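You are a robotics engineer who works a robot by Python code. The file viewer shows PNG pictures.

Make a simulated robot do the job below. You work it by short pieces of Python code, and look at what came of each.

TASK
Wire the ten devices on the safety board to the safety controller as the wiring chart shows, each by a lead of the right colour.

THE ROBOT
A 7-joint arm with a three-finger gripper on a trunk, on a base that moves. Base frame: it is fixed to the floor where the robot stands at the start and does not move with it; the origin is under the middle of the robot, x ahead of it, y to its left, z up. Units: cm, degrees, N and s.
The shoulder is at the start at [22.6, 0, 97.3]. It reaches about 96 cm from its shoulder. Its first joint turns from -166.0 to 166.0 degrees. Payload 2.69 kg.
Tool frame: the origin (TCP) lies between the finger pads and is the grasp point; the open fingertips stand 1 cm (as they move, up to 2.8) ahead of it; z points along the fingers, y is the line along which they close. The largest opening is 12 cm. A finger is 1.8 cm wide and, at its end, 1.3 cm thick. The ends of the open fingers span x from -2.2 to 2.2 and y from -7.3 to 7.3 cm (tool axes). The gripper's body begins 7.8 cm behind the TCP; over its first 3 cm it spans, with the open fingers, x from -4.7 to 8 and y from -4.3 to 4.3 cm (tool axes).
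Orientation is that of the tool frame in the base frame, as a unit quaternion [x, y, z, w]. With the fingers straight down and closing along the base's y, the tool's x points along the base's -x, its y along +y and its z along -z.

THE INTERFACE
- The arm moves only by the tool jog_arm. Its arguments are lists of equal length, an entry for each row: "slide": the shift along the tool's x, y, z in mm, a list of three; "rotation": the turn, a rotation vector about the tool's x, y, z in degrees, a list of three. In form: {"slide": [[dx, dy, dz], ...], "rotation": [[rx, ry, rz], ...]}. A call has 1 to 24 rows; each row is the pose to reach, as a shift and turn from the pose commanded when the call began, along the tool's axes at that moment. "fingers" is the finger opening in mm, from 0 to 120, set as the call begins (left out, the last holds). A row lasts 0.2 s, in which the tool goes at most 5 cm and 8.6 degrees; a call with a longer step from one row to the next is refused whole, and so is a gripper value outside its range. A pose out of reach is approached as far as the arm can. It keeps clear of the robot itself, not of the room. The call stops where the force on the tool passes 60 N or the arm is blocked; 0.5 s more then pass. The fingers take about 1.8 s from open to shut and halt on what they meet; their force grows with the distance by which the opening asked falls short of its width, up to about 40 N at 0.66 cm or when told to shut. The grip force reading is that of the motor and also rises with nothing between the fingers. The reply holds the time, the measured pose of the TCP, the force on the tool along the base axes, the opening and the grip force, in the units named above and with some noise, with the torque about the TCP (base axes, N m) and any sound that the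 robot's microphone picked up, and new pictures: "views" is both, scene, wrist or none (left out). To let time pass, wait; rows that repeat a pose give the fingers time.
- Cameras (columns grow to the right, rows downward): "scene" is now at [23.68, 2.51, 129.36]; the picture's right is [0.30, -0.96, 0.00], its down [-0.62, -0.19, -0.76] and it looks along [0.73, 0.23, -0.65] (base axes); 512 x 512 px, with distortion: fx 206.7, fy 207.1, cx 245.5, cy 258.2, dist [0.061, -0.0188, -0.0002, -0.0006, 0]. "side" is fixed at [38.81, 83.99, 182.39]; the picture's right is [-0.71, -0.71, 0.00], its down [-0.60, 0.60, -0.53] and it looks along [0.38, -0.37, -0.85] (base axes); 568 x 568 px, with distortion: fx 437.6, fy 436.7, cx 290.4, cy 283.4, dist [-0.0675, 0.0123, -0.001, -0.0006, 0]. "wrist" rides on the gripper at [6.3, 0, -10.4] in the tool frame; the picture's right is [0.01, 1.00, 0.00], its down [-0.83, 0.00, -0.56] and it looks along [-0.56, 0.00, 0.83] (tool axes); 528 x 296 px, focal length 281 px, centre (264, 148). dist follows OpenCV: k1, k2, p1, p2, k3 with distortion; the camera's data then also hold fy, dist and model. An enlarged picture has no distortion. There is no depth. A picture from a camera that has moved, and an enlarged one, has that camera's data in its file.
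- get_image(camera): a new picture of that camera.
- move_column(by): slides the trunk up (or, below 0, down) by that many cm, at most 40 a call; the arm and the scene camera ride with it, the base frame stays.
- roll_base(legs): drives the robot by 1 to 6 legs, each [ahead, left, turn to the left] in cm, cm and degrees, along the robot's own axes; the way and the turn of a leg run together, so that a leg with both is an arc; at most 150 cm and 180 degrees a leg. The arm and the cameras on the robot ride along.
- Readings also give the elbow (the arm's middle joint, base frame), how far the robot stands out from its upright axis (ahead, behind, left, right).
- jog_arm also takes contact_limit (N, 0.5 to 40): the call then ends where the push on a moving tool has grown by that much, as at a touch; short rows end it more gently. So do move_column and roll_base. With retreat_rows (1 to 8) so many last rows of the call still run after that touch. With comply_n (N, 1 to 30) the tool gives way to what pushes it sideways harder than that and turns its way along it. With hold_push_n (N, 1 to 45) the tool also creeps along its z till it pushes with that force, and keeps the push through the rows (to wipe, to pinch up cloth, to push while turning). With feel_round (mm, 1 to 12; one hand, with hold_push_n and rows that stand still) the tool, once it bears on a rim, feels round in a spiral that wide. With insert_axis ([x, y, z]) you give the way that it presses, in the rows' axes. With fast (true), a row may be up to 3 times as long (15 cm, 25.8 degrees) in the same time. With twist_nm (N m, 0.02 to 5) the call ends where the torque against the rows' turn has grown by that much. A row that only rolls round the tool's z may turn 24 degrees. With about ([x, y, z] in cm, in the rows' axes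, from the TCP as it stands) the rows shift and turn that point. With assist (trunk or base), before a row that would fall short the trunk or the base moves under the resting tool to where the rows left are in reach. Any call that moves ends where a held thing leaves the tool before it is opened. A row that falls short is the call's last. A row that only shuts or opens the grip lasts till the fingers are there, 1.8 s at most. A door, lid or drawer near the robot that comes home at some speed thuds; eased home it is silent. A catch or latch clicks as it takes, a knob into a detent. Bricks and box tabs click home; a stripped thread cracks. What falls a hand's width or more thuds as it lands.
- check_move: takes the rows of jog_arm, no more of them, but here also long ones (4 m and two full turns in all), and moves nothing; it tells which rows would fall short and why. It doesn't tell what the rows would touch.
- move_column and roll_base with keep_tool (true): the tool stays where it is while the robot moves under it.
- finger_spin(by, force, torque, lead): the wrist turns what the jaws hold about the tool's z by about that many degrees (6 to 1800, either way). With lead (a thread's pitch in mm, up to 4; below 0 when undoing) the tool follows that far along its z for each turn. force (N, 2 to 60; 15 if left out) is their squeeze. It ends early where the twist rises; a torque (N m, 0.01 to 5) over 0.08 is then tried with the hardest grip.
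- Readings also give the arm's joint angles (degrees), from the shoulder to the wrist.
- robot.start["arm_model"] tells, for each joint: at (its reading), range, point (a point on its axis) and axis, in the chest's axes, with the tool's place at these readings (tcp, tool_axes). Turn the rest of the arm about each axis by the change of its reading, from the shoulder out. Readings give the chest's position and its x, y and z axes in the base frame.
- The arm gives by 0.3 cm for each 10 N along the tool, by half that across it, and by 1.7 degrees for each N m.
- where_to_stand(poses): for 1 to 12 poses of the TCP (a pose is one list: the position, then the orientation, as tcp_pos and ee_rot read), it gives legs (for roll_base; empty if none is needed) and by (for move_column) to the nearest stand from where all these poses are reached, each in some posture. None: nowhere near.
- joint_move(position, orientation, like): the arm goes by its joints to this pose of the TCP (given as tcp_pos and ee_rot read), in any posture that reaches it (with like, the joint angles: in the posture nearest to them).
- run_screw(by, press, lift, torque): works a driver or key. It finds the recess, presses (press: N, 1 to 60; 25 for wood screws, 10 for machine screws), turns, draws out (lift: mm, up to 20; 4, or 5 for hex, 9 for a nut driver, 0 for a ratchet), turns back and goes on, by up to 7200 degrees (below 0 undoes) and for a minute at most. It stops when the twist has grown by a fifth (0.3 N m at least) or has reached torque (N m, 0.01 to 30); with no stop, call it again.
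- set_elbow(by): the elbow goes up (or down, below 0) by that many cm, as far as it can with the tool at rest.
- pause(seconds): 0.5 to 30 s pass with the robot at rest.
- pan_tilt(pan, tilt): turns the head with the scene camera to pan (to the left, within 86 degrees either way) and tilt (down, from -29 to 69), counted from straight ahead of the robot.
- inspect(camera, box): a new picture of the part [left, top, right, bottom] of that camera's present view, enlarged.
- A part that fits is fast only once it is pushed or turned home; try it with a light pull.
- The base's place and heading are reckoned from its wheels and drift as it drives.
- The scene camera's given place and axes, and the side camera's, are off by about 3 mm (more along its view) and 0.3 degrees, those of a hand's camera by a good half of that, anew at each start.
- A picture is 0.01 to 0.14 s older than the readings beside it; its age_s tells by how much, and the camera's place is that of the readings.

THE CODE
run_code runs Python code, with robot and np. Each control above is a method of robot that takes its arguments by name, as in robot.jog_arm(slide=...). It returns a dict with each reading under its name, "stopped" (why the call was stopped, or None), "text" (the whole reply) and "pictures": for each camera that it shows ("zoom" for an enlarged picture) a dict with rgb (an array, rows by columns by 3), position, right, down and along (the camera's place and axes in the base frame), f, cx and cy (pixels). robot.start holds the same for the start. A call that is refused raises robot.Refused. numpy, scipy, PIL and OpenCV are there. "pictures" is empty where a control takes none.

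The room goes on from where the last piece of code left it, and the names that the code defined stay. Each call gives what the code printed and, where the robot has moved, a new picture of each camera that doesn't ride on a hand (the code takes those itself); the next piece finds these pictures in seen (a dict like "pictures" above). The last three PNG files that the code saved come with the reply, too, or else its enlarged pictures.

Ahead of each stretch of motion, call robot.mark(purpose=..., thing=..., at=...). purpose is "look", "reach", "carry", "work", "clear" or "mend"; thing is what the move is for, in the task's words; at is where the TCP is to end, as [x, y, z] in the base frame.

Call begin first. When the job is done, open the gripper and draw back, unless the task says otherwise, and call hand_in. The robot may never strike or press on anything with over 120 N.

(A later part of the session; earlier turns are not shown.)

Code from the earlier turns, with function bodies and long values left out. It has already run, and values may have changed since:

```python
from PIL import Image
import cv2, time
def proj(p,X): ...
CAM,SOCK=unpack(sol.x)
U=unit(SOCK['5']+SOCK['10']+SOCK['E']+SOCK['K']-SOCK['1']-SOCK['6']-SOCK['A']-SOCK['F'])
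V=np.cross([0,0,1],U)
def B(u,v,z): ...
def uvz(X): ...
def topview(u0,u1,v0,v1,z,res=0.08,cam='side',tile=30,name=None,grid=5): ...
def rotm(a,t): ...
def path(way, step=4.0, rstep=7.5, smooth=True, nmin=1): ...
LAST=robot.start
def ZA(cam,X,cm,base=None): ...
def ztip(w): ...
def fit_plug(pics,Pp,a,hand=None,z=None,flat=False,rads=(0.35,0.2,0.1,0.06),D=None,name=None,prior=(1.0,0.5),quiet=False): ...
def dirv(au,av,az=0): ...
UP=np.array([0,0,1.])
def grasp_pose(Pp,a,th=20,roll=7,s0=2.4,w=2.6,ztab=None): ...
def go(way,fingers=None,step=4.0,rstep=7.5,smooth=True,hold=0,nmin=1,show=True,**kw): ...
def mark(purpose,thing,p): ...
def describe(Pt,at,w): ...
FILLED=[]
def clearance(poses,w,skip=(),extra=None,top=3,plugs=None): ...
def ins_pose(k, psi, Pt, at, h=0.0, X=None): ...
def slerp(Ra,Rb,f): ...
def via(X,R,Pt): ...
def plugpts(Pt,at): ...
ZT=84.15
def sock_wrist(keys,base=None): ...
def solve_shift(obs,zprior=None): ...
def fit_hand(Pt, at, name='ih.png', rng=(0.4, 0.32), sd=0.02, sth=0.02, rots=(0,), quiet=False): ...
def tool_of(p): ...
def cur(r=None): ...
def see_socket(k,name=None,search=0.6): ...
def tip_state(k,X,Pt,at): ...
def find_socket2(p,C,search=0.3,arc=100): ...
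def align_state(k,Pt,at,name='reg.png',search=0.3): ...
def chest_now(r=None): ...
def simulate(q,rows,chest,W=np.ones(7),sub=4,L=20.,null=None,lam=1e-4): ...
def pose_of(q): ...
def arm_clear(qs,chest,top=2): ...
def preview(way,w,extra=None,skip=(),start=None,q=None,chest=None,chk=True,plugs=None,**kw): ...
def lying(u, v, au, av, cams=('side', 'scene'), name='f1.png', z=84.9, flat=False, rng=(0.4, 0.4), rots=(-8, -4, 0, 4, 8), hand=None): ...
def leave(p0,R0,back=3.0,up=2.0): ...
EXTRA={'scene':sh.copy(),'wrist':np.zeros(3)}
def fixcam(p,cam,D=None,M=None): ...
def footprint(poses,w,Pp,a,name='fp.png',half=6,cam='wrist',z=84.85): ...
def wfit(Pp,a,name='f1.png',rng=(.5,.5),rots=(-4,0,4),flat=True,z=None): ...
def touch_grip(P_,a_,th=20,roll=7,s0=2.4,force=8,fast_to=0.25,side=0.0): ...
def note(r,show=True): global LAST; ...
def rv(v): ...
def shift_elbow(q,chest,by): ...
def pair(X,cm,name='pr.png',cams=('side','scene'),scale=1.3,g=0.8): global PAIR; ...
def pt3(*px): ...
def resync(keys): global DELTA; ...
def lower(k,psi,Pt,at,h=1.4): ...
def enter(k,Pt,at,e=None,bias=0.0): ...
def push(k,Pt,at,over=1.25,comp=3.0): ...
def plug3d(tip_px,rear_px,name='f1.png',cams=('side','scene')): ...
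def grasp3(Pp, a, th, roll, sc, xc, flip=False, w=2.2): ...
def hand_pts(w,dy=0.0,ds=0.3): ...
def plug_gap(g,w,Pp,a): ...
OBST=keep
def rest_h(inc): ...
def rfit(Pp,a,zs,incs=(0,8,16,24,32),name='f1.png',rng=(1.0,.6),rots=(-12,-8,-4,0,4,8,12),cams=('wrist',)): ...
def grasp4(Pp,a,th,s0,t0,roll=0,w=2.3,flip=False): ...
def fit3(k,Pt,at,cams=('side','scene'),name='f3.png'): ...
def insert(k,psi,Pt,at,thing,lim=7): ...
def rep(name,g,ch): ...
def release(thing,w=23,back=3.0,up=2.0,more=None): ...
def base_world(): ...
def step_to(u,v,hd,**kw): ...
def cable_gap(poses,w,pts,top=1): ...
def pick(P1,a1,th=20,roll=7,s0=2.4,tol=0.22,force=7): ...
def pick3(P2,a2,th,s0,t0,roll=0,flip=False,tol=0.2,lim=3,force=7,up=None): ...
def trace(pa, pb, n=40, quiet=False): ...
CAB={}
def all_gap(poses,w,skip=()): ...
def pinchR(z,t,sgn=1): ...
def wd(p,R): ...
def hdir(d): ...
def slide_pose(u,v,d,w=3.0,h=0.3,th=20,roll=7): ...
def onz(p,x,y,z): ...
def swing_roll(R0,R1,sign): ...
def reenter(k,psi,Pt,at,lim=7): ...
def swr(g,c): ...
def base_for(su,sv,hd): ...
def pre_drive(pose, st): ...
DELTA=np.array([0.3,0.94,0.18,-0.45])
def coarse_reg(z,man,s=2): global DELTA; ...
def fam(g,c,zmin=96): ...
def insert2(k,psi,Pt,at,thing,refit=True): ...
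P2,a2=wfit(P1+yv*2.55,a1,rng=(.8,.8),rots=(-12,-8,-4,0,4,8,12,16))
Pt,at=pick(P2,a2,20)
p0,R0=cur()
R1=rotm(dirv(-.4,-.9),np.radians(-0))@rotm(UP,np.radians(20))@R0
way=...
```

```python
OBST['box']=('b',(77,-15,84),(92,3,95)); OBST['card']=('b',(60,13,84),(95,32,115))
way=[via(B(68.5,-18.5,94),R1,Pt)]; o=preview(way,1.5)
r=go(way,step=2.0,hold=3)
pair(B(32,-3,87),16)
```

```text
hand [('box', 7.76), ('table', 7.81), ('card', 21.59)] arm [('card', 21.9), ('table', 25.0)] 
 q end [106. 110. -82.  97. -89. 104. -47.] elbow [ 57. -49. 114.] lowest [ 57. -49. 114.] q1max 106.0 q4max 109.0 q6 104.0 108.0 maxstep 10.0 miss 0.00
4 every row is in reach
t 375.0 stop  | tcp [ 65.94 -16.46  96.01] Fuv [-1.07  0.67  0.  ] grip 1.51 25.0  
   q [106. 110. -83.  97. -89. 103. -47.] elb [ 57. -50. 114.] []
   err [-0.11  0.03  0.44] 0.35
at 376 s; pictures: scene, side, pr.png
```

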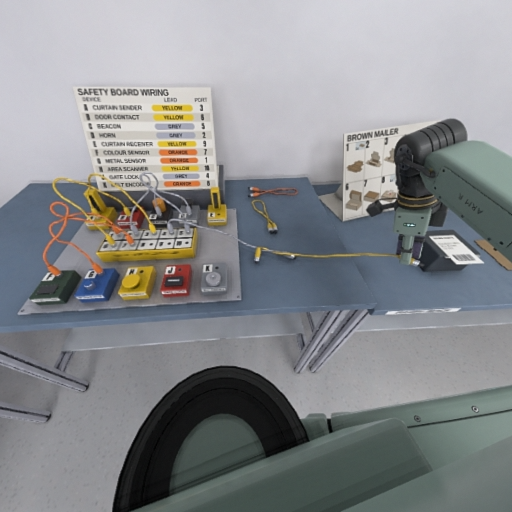

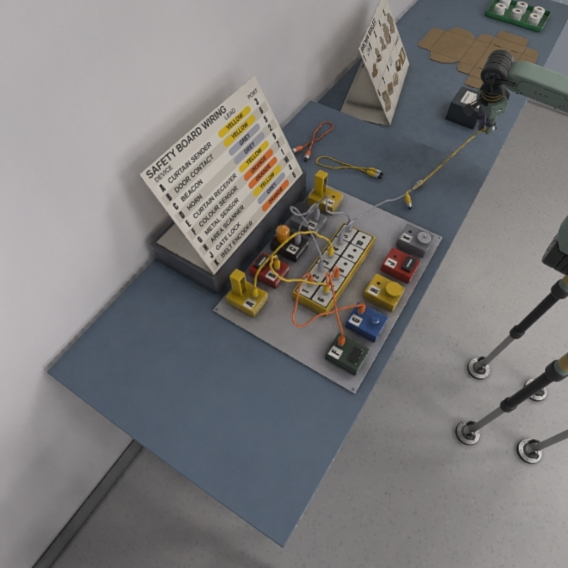

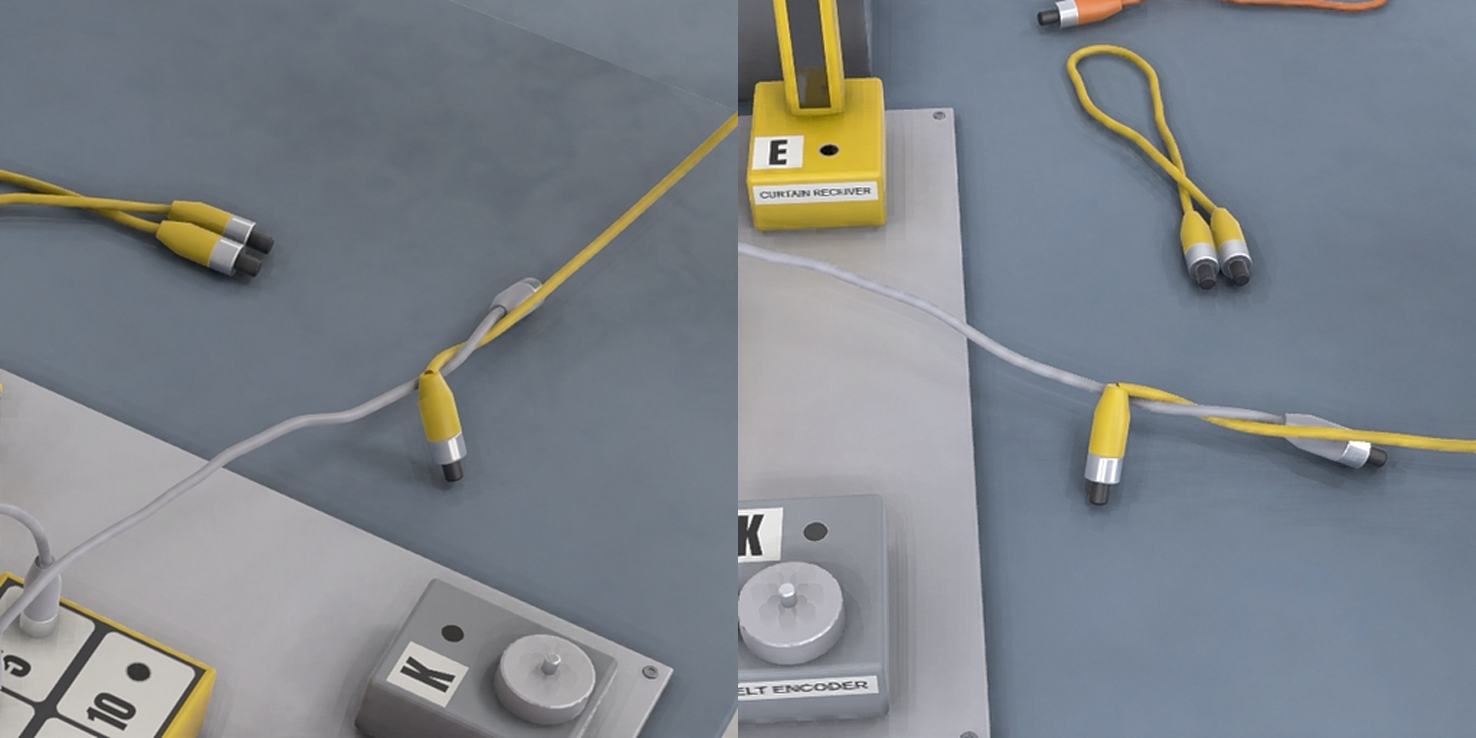

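```python
pair(B(80,-8,90),18)
p0,R0=cur()
for tgt in [(80,-22,97),(79,-25,95)]:
    way=[via(B(*tgt),R0,Pt)]; preview(way,1.5)
```

```text
hand [('box', 2.55), ('table', 12.3), ('card', 22.28)] arm [('box', 22.7), ('card', 23.0)] 
 q end [108. 110. -84.  80. -93. 101. -67.] elbow [ 57. -50. 114.] lowest [ 57. -50. 114.] q1max 108.0 q4max 94.0 q6 101.0 102.0 maxstep 5.0 miss 0.00
4 every row is in reach
 hand [('box', 4.66), ('table', 11.75), ('card', 23.04)] arm [('box', 21.6), ('card', 23.6)] 
 q end [114. 109. -83.  88. -93. 100. -64.] elbow [ 57. -54. 114.] lowest [ 57. -54. 114.] q1max 114.0 q4max 96.0 q6 100.0 102.0 maxstep 4.0 miss 0.00
4 every row is in reach
at 376 s; pictures: scene, side, pr.png
```

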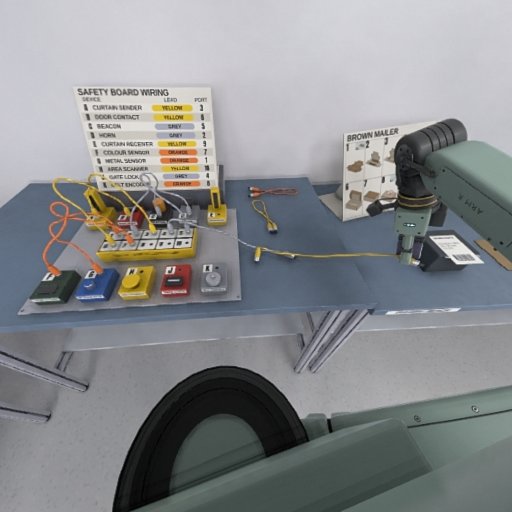

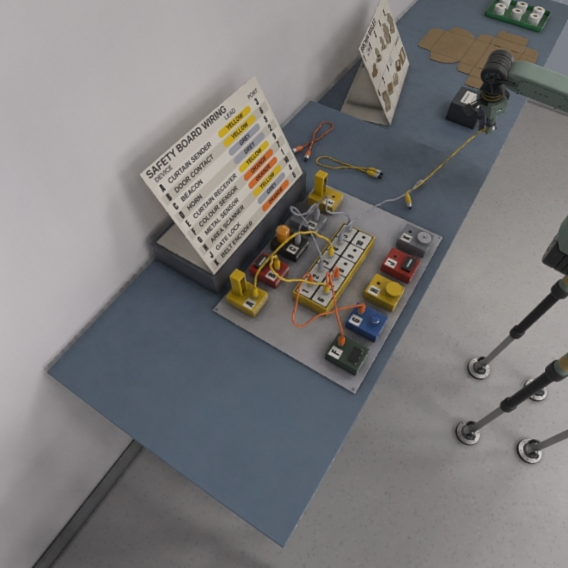

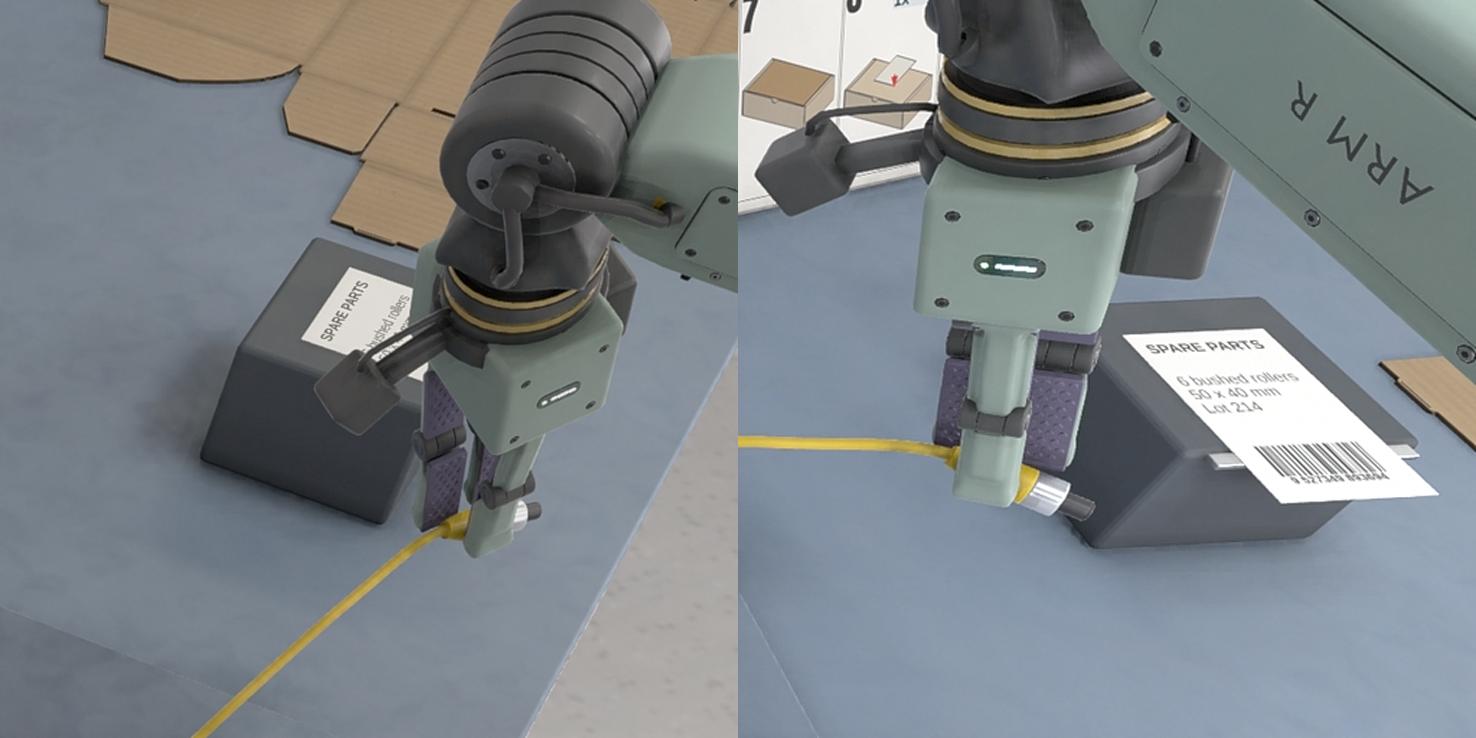

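```python
pt3((385,522),(1095,547)); X=pt3((303,342),(1125,337)); pt3((352,268),(1262,330))
p_,s_,o_=PAIR[1]
for q in [(1280,502),(1437,494),(1190,452)]: print(uvz(onz(p_,(q[0]-o_)/s_,q[1]/s_,X[2])))
```

```text
[ 82.79 -11.43  80.6 ] [0.02, 0.02]
[84.92 -3.44 87.67] [0.07, 0.07]
[92.28 -3.46 87.84] [0.03, 0.03]
[ 84.96 -14.6   87.67]
[ 92.52 -14.6   87.67]
[ 82.94 -11.35  87.67]
at 376 s; pictures: none, as the robot has not moved
```

```python
OBST['box']=('b',(82.5,-15,80),(95,2,88))
way=[via(B(81,-21,94.5),R0,Pt)]; o=preview(way,1.5)
r=go(way,step=1.0,hold=2,contact_limit=7)
pair(B(36,-3,87),18)
```

```text
hand [('box', 7.08), ('table', 11.98), ('card', 22.02)] arm [('card', 22.6), ('table', 25.0)] 
 q end [106. 108. -86.  78. -94.  99. -67.] elbow [ 58. -49. 113.] lowest [ 58. -49. 113.] q1max 107.0 q4max 93.0 q6 99.0 102.0 maxstep 6.0 miss 0.00
4 every row is in reach
t 381.9 stop  | tcp [ 77.94 -18.82  96.92] Fuv [-1.05  0.35  0.  ] grip 1.51 26.3  
   q [106. 109. -86.  78. -94.  99. -66.] elb [ 58. -49. 113.] []
   err [ 0.28  0.05 -0.26] 0.08
at 382 s; pictures: scene, side, pr.png
```

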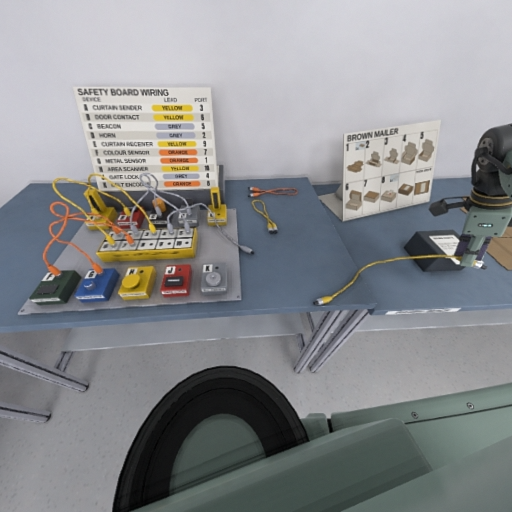

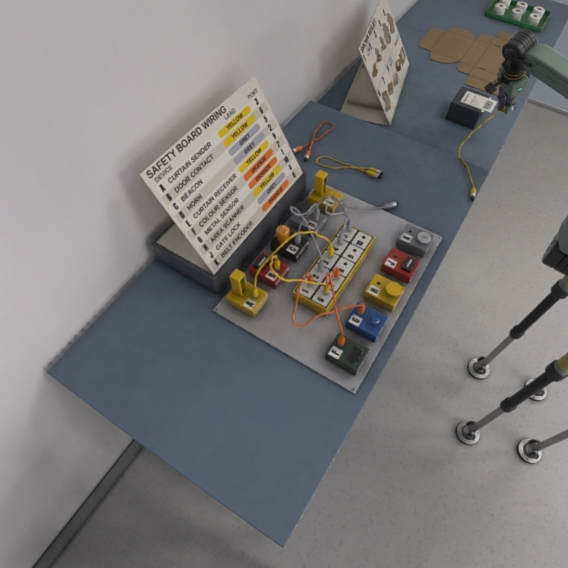

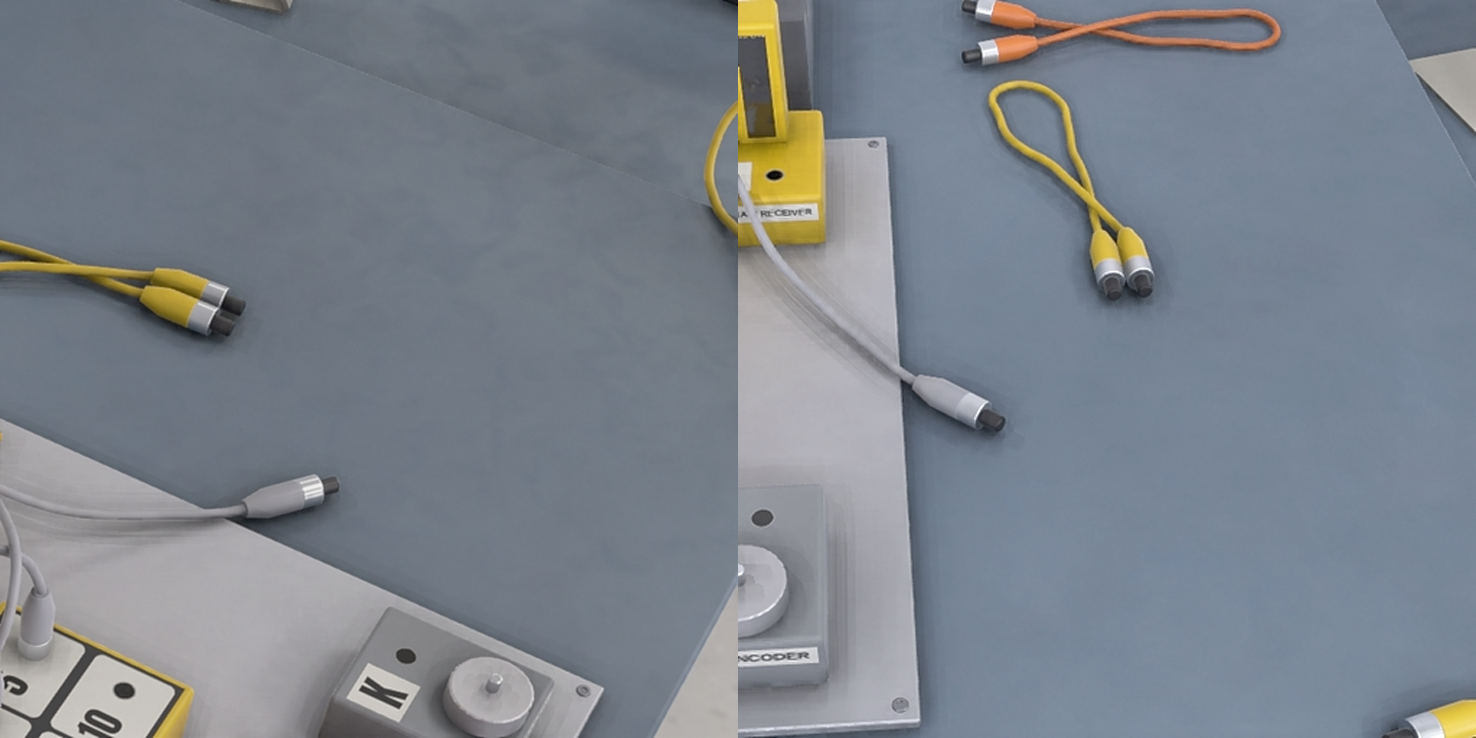

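```python
pair(B(13,4,95),15)
```

```text
at 382 s; pictures: pr.png
```

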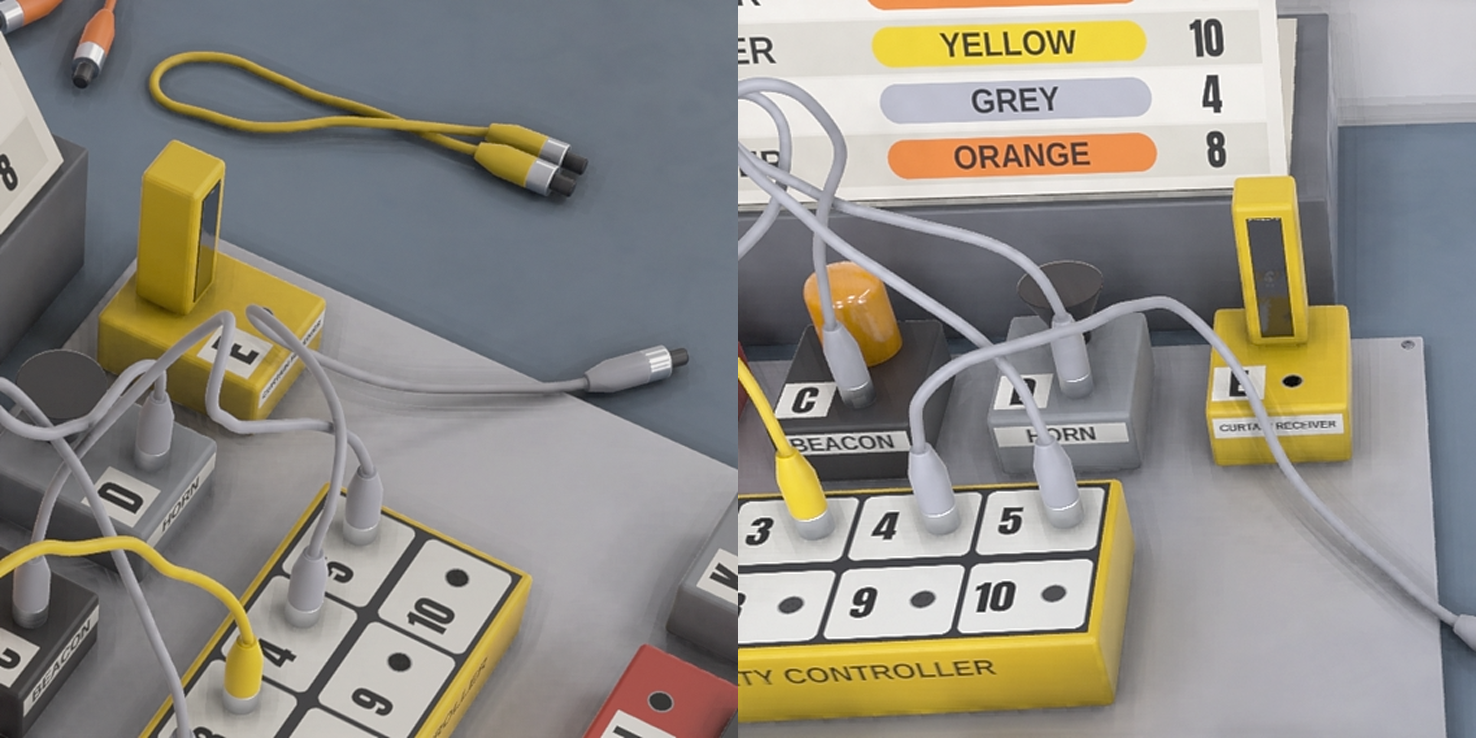

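```python
CAB['G3']=trace([(312,555),(330,505),(341,450),(330,385),(295,338),(262,311),(252,316),(275,338),(320,358),(390,385),(480,387),(585,385)],[(918,450),(920,395),(965,360),(1040,340),(1110,312),(1160,301),(1195,318),(1228,360),(1265,430),(1310,495),(1390,565),(1455,620)])
print([tuple(uvz(y).round(1).tolist()) for y in CAB['G3'][::3]])
ch=chest_now()
for psi in (10,25,40,55,70):
    g=ins_pose('E',psi,Pt,at); print(psi,swr(g,ch),clearance([g],2.3,skip=('devE',)),all_gap([g,(g[0]+UP*4,g[1])],2.3),fam(g,ch)[1:3])
```

```text
len 35.9 [(5, 2, 93), (7, 3, 96), (10, 4, 96), (13, 7, 95), (15, 10, 94), (17, 11, 91), (18, 9, 89), (20, 6, 87), (22, 4, 86), (25, 1, 85)]
[(5.4, 2.2, 93.3), (6.5, 2.3, 95.8), (8.8, 3.4, 96.4), (11.0, 5.1, 96.0), (12.7, 7.2, 95.5), (14.2, 9.3, 94.5), (15.7, 10.6, 92.7), (17.0, 10.6, 90.3), (18.2, 8.7, 88.8), (19.5, 6.8, 87.4), (21.1, 4.8, 86.3), (23.0, 3.0, 85.6), (25.0, 1.2, 84.8), (26.4, -0.9, 84.9)]
10 70..100 [('fE', 1.98), ('board', 3.83), ('table', 4.45)] [(-0.1, 'G3', [-0.9, -2.7, 1.7]), (6.3, 'C5', [0.2, -10.4, -5.4])] [(80, [75, 98, 128, -160, 52, 87]), (90, [76, 89, 128, -158, 55, 76])]
25 80..100 [('fE', 1.61), ('board', 3.83), ('table', 4.45)] [(0.1, 'G3', [-0.9, -2.8, 2.2]), (7.3, 'D2', [3.2, -9.1, 5.6])] [(90, [82, 89, 123, -145, 33, 58])]
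40 50..100 [('fE', 1.08), ('board', 3.83), ('table', 4.45)] [(0.1, 'G3', [-0.9, -2.9, 2.8]), (7.6, 'D2', [3.9, -7.8, 7.7])] [(60, [79, 113, 114, 94, 6, -170]), (70, [82, 105, 114, -97, 2, 16])]
55 50..100 [('fE', 0.54), ('board', 3.83), ('table', 4.45)] [(0.5, 'G3', [-1.1, -3.0, 3.3]), (8.1, 'D2', [4.6, -5.9, 9.5])] [(60, [76, 111, 102, 23, 24, -105]), (70, [79, 104, 102, -1, 23, -86])]
70 40..110 [('fE', 0.45), ('board', 3.83), ('table', 4.45)] [(1.0, 'G3', [-1.2, -3.0, 3.8]), (8.7, 'D2', [5.0, -3.6, 10.6])] [(50, [67, 115, 87, 27, 49, -110]), (60, [70, 109, 87, 14, 46, -101])]
at 382 s; pictures: none, as the robot has not moved
```

```python
p0,R0=cur()
for psi in (15,22):
    ip,iR=ins_pose('E',psi,Pt,at); f=swing_roll(R0,iR,0)
    way=[via(B(73,-11,104),f(.15,.2),Pt),via(B(56,5,113),f(.45,.55),Pt),via(B(39,9,107),f(.75,.85),Pt),via(B(25,10,97.5),f(.96,1),Pt),(ip+UP*3.3,iR)]
    preview(way+[(ip,iR)],1.5,skip=('devE',)); rows=path([(p0,R0)]+way); print(all_gap(rows,1.5))
```

```text
swing 83 roll 46
 hand [('fE', 1.94), ('board', 3.85), ('table', 4.47)] arm [('devK', 7.4), ('fK', 7.4)] 
 q end [  79.   79.  -88.  127. -153.   52.   60.] elbow [ 55. -33.  95.] lowest [ 55. -33.  95.] q1max 104.0 q4max 127.0 q6 51.0 102.0 maxstep 12.0 miss 0.00
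22 every row is in reach
[(1.6, 'G3', [-1.9, -3.7, 2.9]), (7.1, 'C5', [-1.8, -11.1, -3.3])]
swing 85 roll 38
 hand [('fE', 1.77), ('board', 3.85), ('table', 4.47)] arm [('table', 6.9), ('devK', 8.5)] 
 q end [  81.   76.  -85.  124. -143.   44.   46.] elbow [ 55. -35.  93.] lowest [ 55. -35.  93.] q1max 104.0 q4max 125.0 q6 44.0 103.0 maxstep 12.0 miss 0.00
22 every row is in reach
[(1.7, 'G3', [-1.8, -3.7, 3.3]), (7.8, 'D2', [-0.1, -9.3, 6.3])]
at 382 s; pictures: scene, side
```

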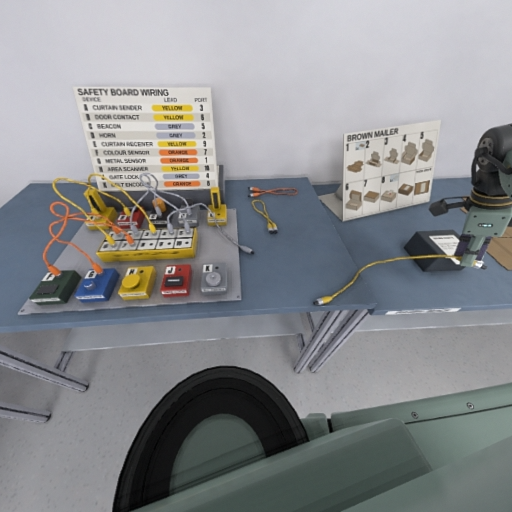

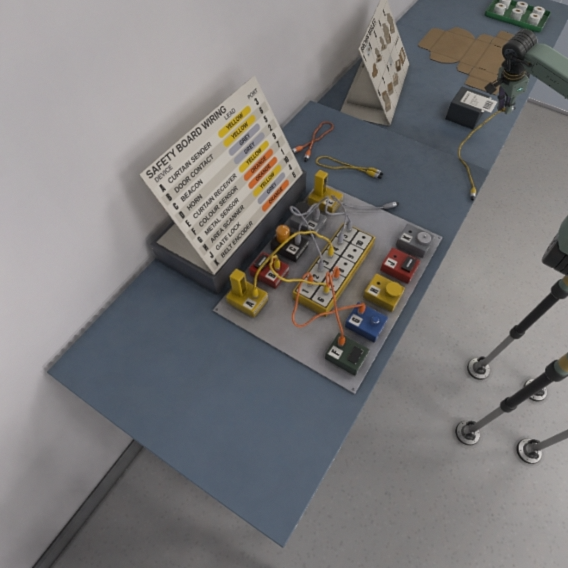

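```python
psi=18; ip,iR=ins_pose('E',psi,Pt,at); f=swing_roll(R0,iR,0)
way=[via(B(73,-11,104),f(.15,.2),Pt),via(B(56,5,113),f(.45,.55),Pt),via(B(39,9,107),f(.75,.85),Pt),via(B(25,10,97.5),f(.96,1),Pt),(ip+UP*3.3,iR)]
mark('carry','yellow lead to device E',ip+UP*3.3)
r=go(way,step=3.4,rstep=6,hold=1)
Pt,at=fit_hand(Pt,at,sd=.03)
resync(['E'])
Pt,at=fit3('E',Pt,at)
pair(B(32,4,90),22)
```

```text
swing 84 roll 43
t 385.1 stop  | tcp [ 51.86   5.73 116.46] Fuv [0.67 1.07 0.6 ] grip 1.51 25.7  
   q [ 81. 110. -59.  71. -84.  94. -20.] elb [ 54. -36. 116.] []
t 388.7 stop  | tcp [20.5   9.9  94.57] Fuv [ 0.31  0.44 -0.5 ] grip 1.51 26.0  
   q [  78.   70.  -77.  126. -143.   56.   43.] elb [ 54. -33.  90.] []
   err [-0.24  0.1   0.17] 0.26
in hand: shoulder [-2.33  0.04  3.4 ] theta 19.5 yaw -0.4 s0 2.45 t0 0.06
   n 90 med 0.008
   E [0.   0.07] 1.45
   shift [ 0.    0.07 -0.  ]
   side socket E off [-0.48  0.69] score 0.07
   scene socket E off [0.39 0.45] score 0.10
plug [19.57 12.23 91.17] dir [ 0.01 -0.03 -1.  ] [(92, 0.007)]
in hand: shoulder [-2.4   0.04  3.5 ] theta 18.9 yaw -0.5 s0 2.55 t0 -0.04
at 389 s; pictures: scene, side, ih.png, f3.png, pr.png
```

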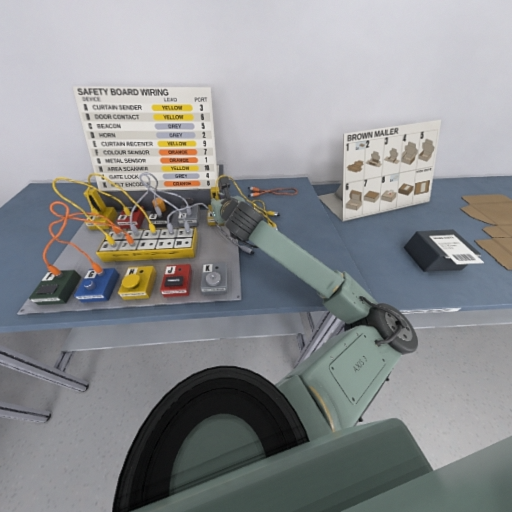

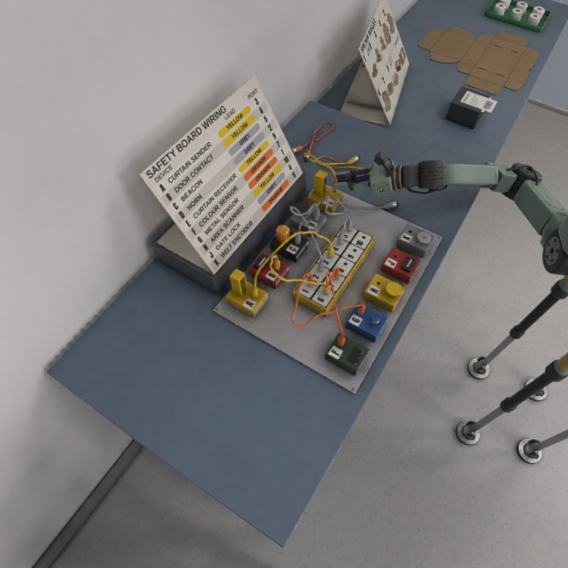

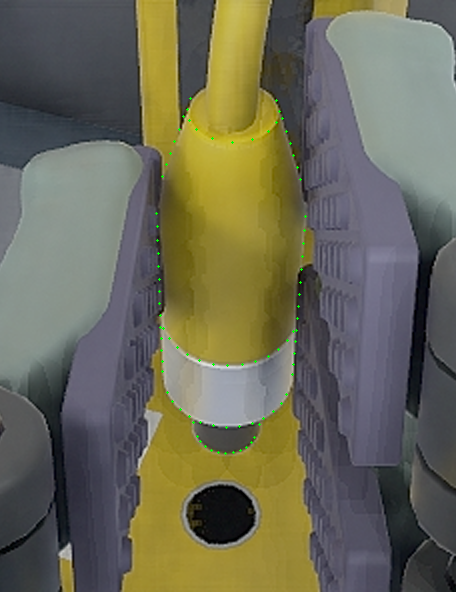

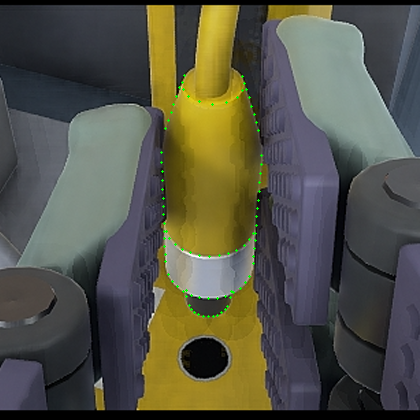

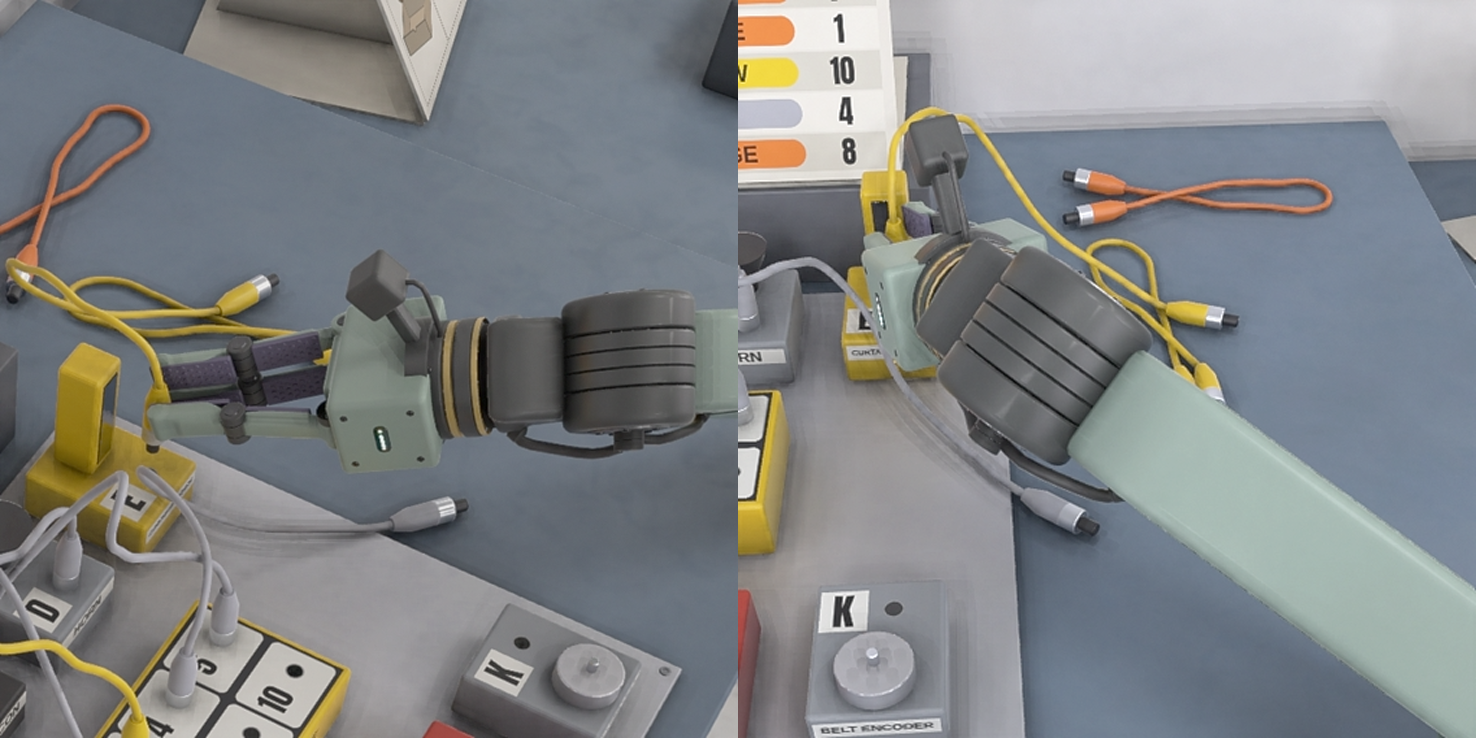

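```python
def fit4(Pt,at,cams=('side',),name='f3.png'):
    hp,hR=cur(); w_=LAST['grip_width']; hand=(hp+hR[:,1]*0.1,hR,w_+0.4); Pw,aw=hp+hR@Pt,hR@at
    pics=[ZA('wrist',Pw-aw*1.4,3.2)]+[ZA(c,Pw-aw*1.0,4.5) for c in cams]
    Pw,aw,_=fit_plug(pics,Pw,aw,hand=hand,name=name,rads=(.15,.1,.06,.04),prior=(.3,.1))
    Pt,at=hR.T@(Pw-hp),hR.T@aw; describe(Pt,at,w_); return Pt,at
Pt,at=fit4(np.array([-2.33,.04,3.4]),at)
ip,iR=ins_pose('E',psi,Pt,at); preview([(ip,iR),(ip-UP*1.2,iR)],1.5,skip=('devE',),chk=False)
```

```text
plug [19.6  12.13 91.31] dir [-0. -0. -1.] [(90, 0.009), (51, 0.007)]
in hand: shoulder [-2.3   0.04  3.36] theta 20.1 yaw -0.4 s0 2.41 t0 0.12
 hand [('fE', 1.82), ('board', 2.56), ('table', 3.18)] arm [('table', 2.8), ('devK', 6.6)] 
 q end [  79.   66.  -82.  125. -149.   53.   43.] elbow [ 52. -34.  87.] lowest [ 52. -34.  87.] q1max 79.0 q4max 126.0 q6 53.0 54.0 maxstep 3.0 miss 0.00
at 389 s; pictures: f3.png
```

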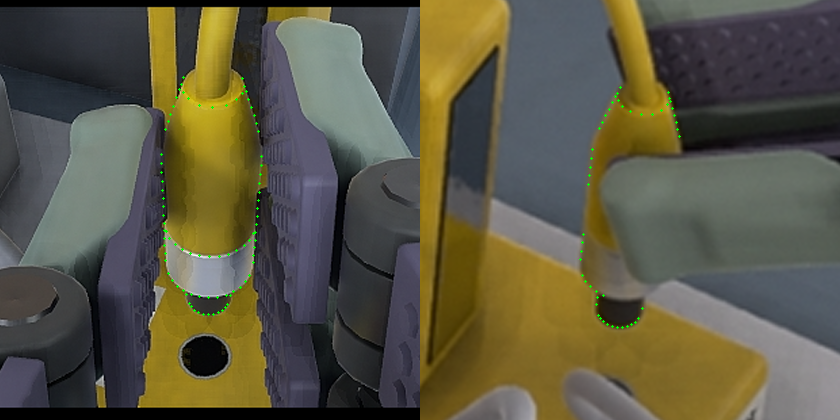

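```python
ok=insert2('E',psi,Pt,at,'yellow lead into device E'); print(ok,FILLED)
pair(B(34,14,88),14)
```

```text
tip - socket [ 0.1  -0.1   0.42]
t 392.0 stop stopped in row 9: the force on the tool changed by as much as was aske | tcp [20.35  9.94 92.59] Fuv [-0.74 -1.78  2.5 ] grip 1.51 25.7  
   q [  78.   67.  -80.  126. -147.   54.   42.] elb [ 53. -34.  88.] []
   shoulder - socket [0.01 0.1  0.97]
False ['A', 'C', '5', '2', 'D', '1', 'G', 'B', '6', '3', '7', 'F', '4']
at 392 s; pictures: scene, side, pr.png
```

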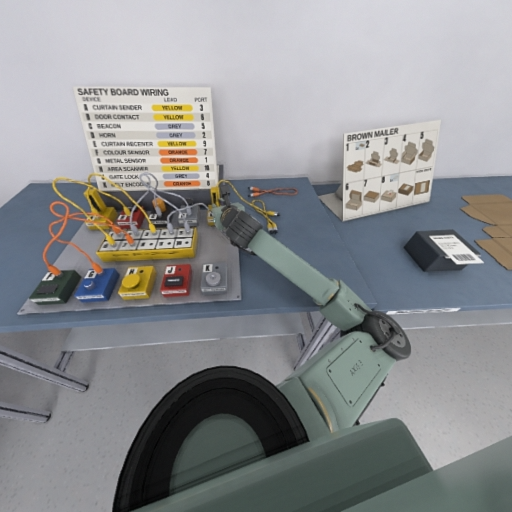

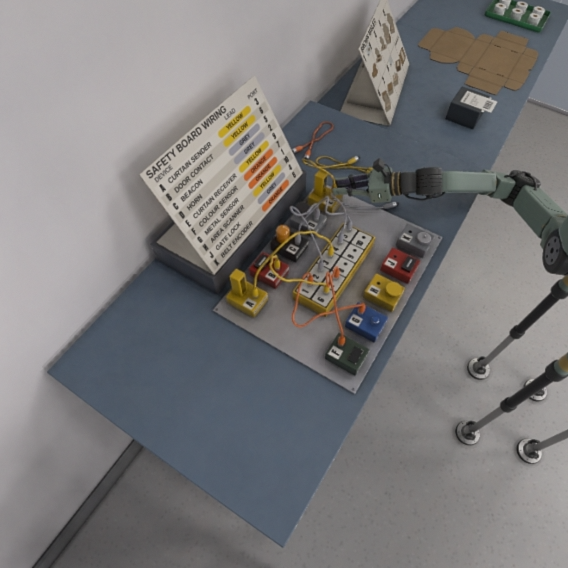

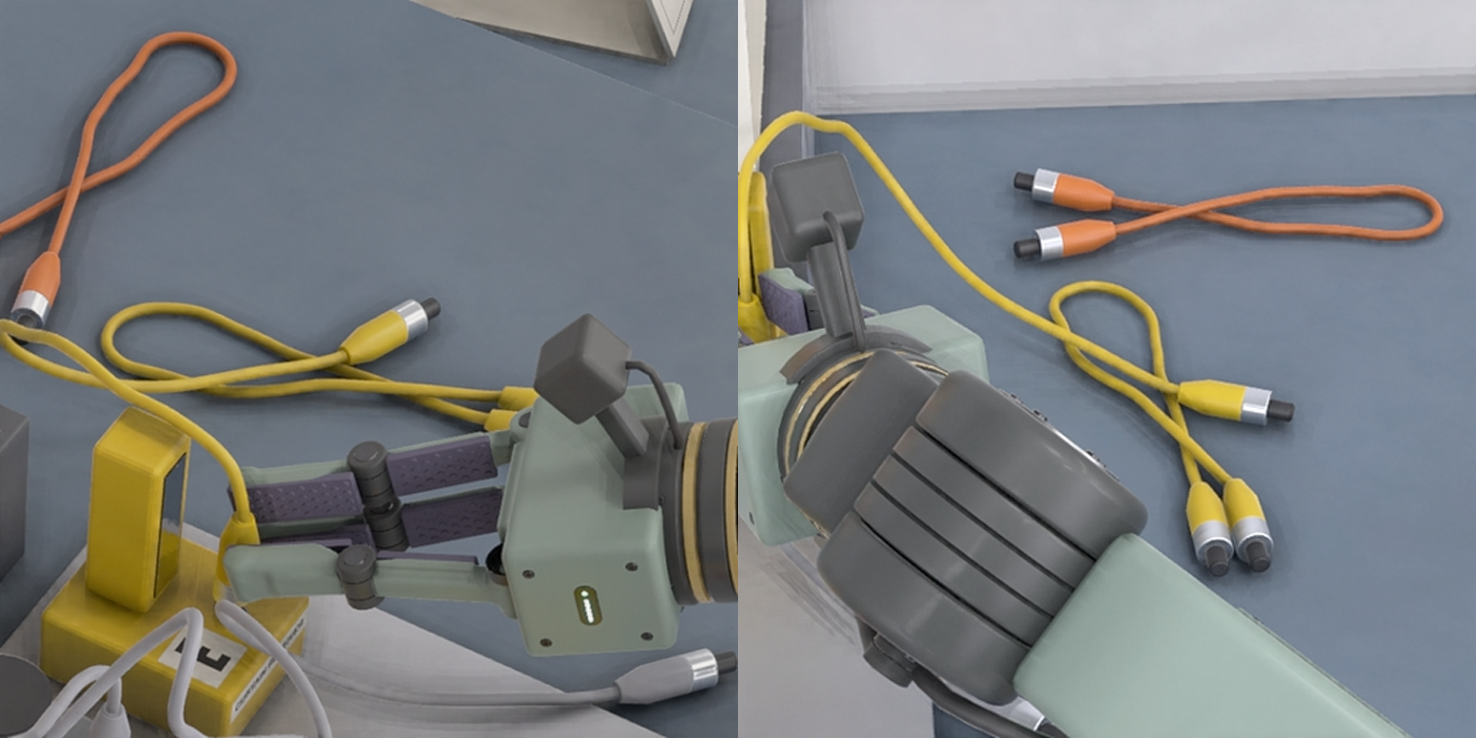

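```python
Pt2,at2=fit_hand(Pt,at,sd=.03); hp,hR=cur()
z=ZA('wrist',SOCK['E']+UP*0.6,1.6); im=cv2.resize((255*(z['rgb']/255.)**0.7).astype(np.uint8),None,fx=2,fy=2,interpolation=cv2.INTER_CUBIC)
for t_ in np.linspace(0,2*np.pi,24):
    uv=np.array(proj(z,SOCK['E']+0.47*(U*np.cos(t_)+V*np.sin(t_))))*2+.5; cv2.circle(im,tuple(np.round(uv).astype(int).tolist()),1,(255,0,0),-1)
Image.fromarray(im).save('z.png'); print((hp+hR@(Pt2+at2*1.04)-SOCK['E'])@np.c_[U,V,UP])
```

```text
in hand: shoulder [-2.28  0.04  3.36] theta 19.8 yaw -0.4 s0 2.39 t0 0.10
   n 90 med 0.01
[ 0.01  0.11 -0.05]
at 392 s; pictures: ih.png, z.png
```

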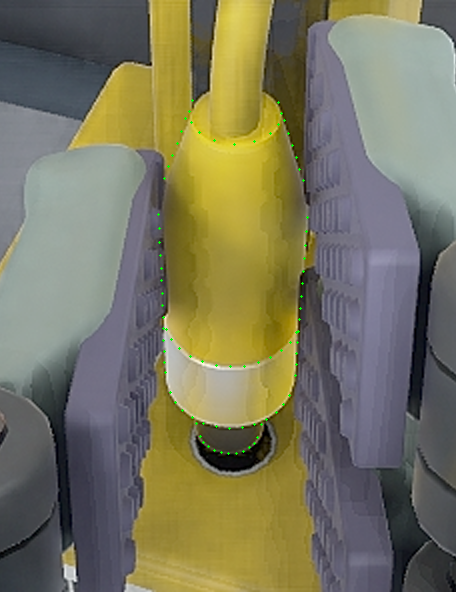

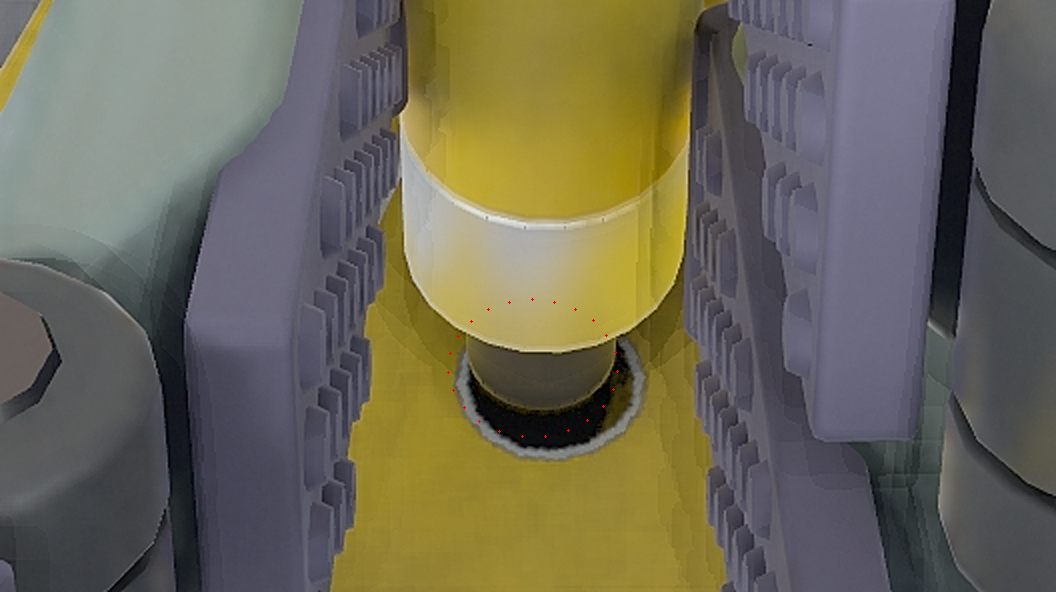

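```python
Xh=onz(z,(551-.5)/2,(384-.5)/2,SOCK['E'][2]); s_=Xh-SOCK['E']; print(s_@np.c_[U,V,UP])
DELTA[:3]-=s_; EXTRA['scene']=EXTRA['scene']+s_
Pt,at=Pt2,at2
ok=reenter('E',psi,Pt,at); print(ok,FILLED)
pair(B(34,14,88),14)
```

```text
[ 0.14 -0.08  0.  ]
t 394.7 stop stopped in row 11: the force on the tool changed by as much as was ask | tcp [20.32  9.7  92.07] Fuv [-0.46 -0.61  0.8 ] grip 1.51 25.5  
   q [  79.   67.  -80.  126. -147.   55.   42.] elb [ 52. -34.  88.] []
   shoulder - socket [-0.05 -0.14  0.56]
t 397.5 stop  | tcp [20.31  9.96 91.43] Fuv [ 0.07  0.29 -2.5 ] grip 1.51 25.7 HEARD snap 
   q [  78.   66.  -80.  126. -147.   55.   42.] elb [ 52. -34.  88.] []
   shoulder - socket [ 0.04 -0.06  0.06] lean [ 0.6  -0.57]
True ['A', 'C', '5', '2', 'D', '1', 'G', 'B', '6', '3', '7', 'F', '4', 'E']
at 397 s; pictures: scene, side, pr.png
```

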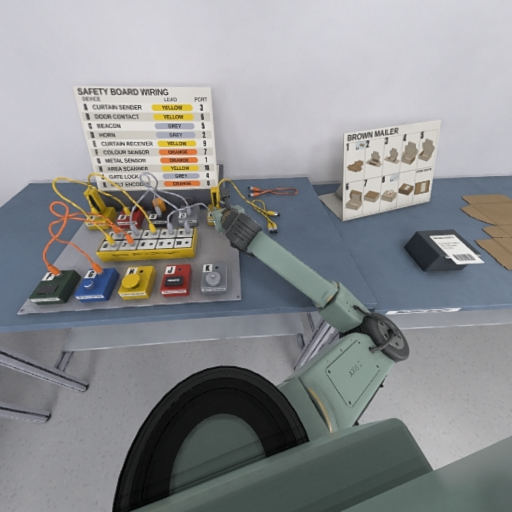

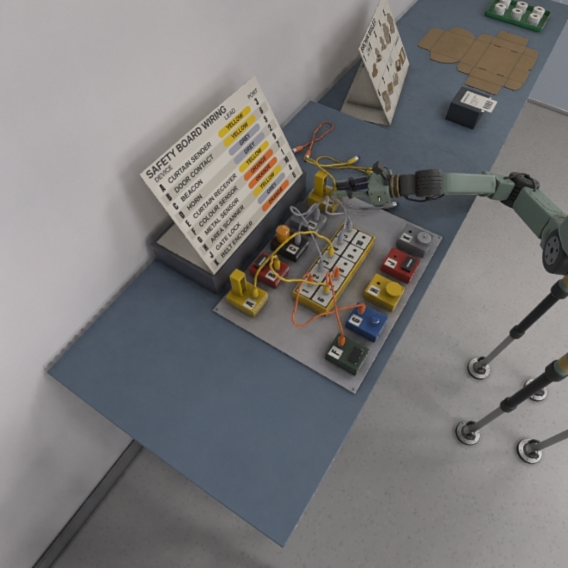

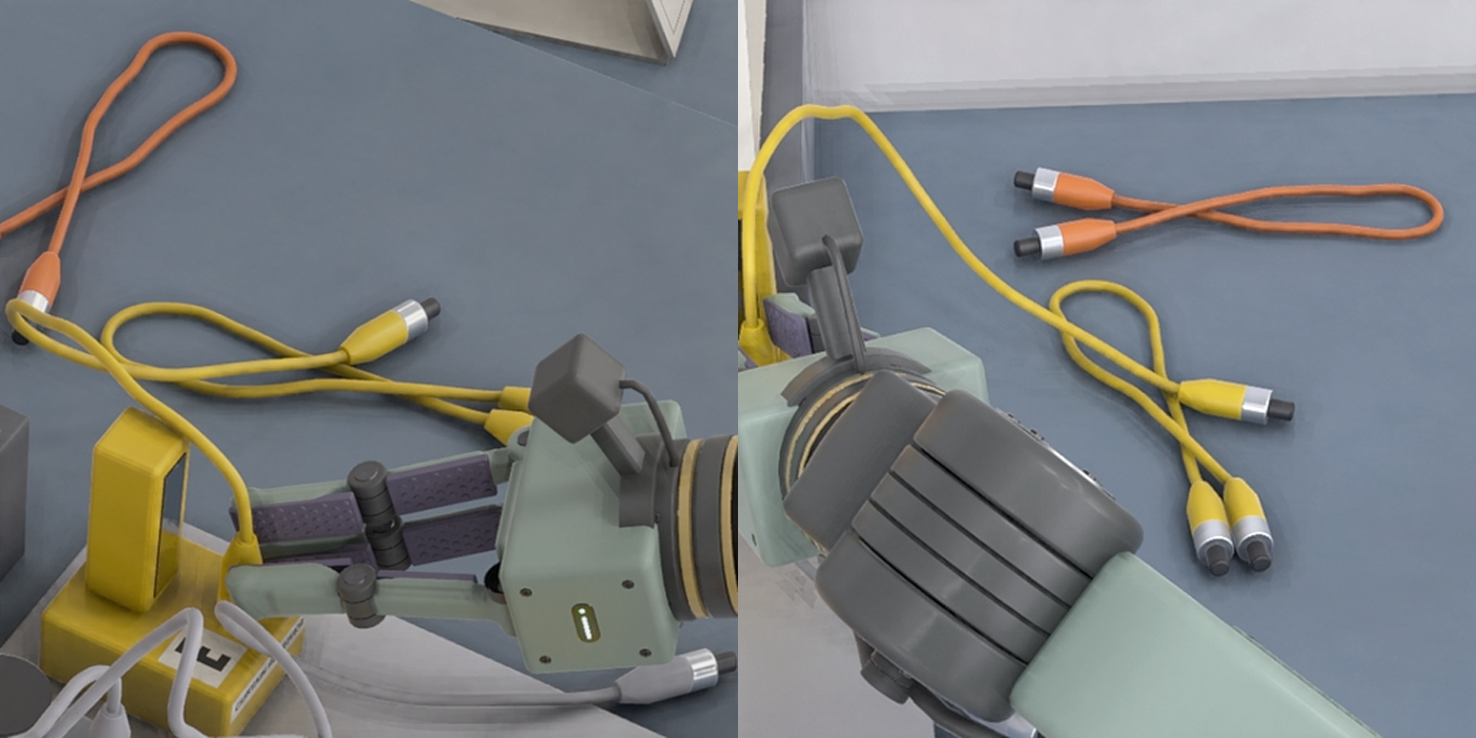

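```python
Xs=pt3((425,313),(1268,408))
P2,a2=lying(*uvz(Xs)[:2],.9,-.42,z=None,rots=(-12,-8,-4,0,4,8,12))
ch=chest_now(); g=grasp_pose(P2,a2,20,7,2.4,2.4,ZT); print(fam(g,ch))
footprint([g],2.4,P2,a2,cam='side',z=84.5)
```

```text
[41.16 14.8  85.3 ] [0.08, 0.08]
plug [41.28 15.24 84.95] dir [ 0.93 -0.36  0.  ] [(94, 0.009), (85, 0.013)]
[(30, [32, 120, 54, -52, 78, -54]), (40, [36, 117, 54, -62, 82, -51]), (50, [39, 113, 54, -71, 86, -49]), (60, [42, 109, 54, -80, 91, -48]), (70, [43, 105, 54, -89, 95, -48]), (80, [44, 100, 54, -98, 100, -48]), (90, [44, 96, 54, -107, 104, -49]), (100, [44, 91, 54, -116, 108, -51]), (110, [42, 87, 54, -126, 112, -53])]
at 397 s; pictures: f1.png, fp.png
```

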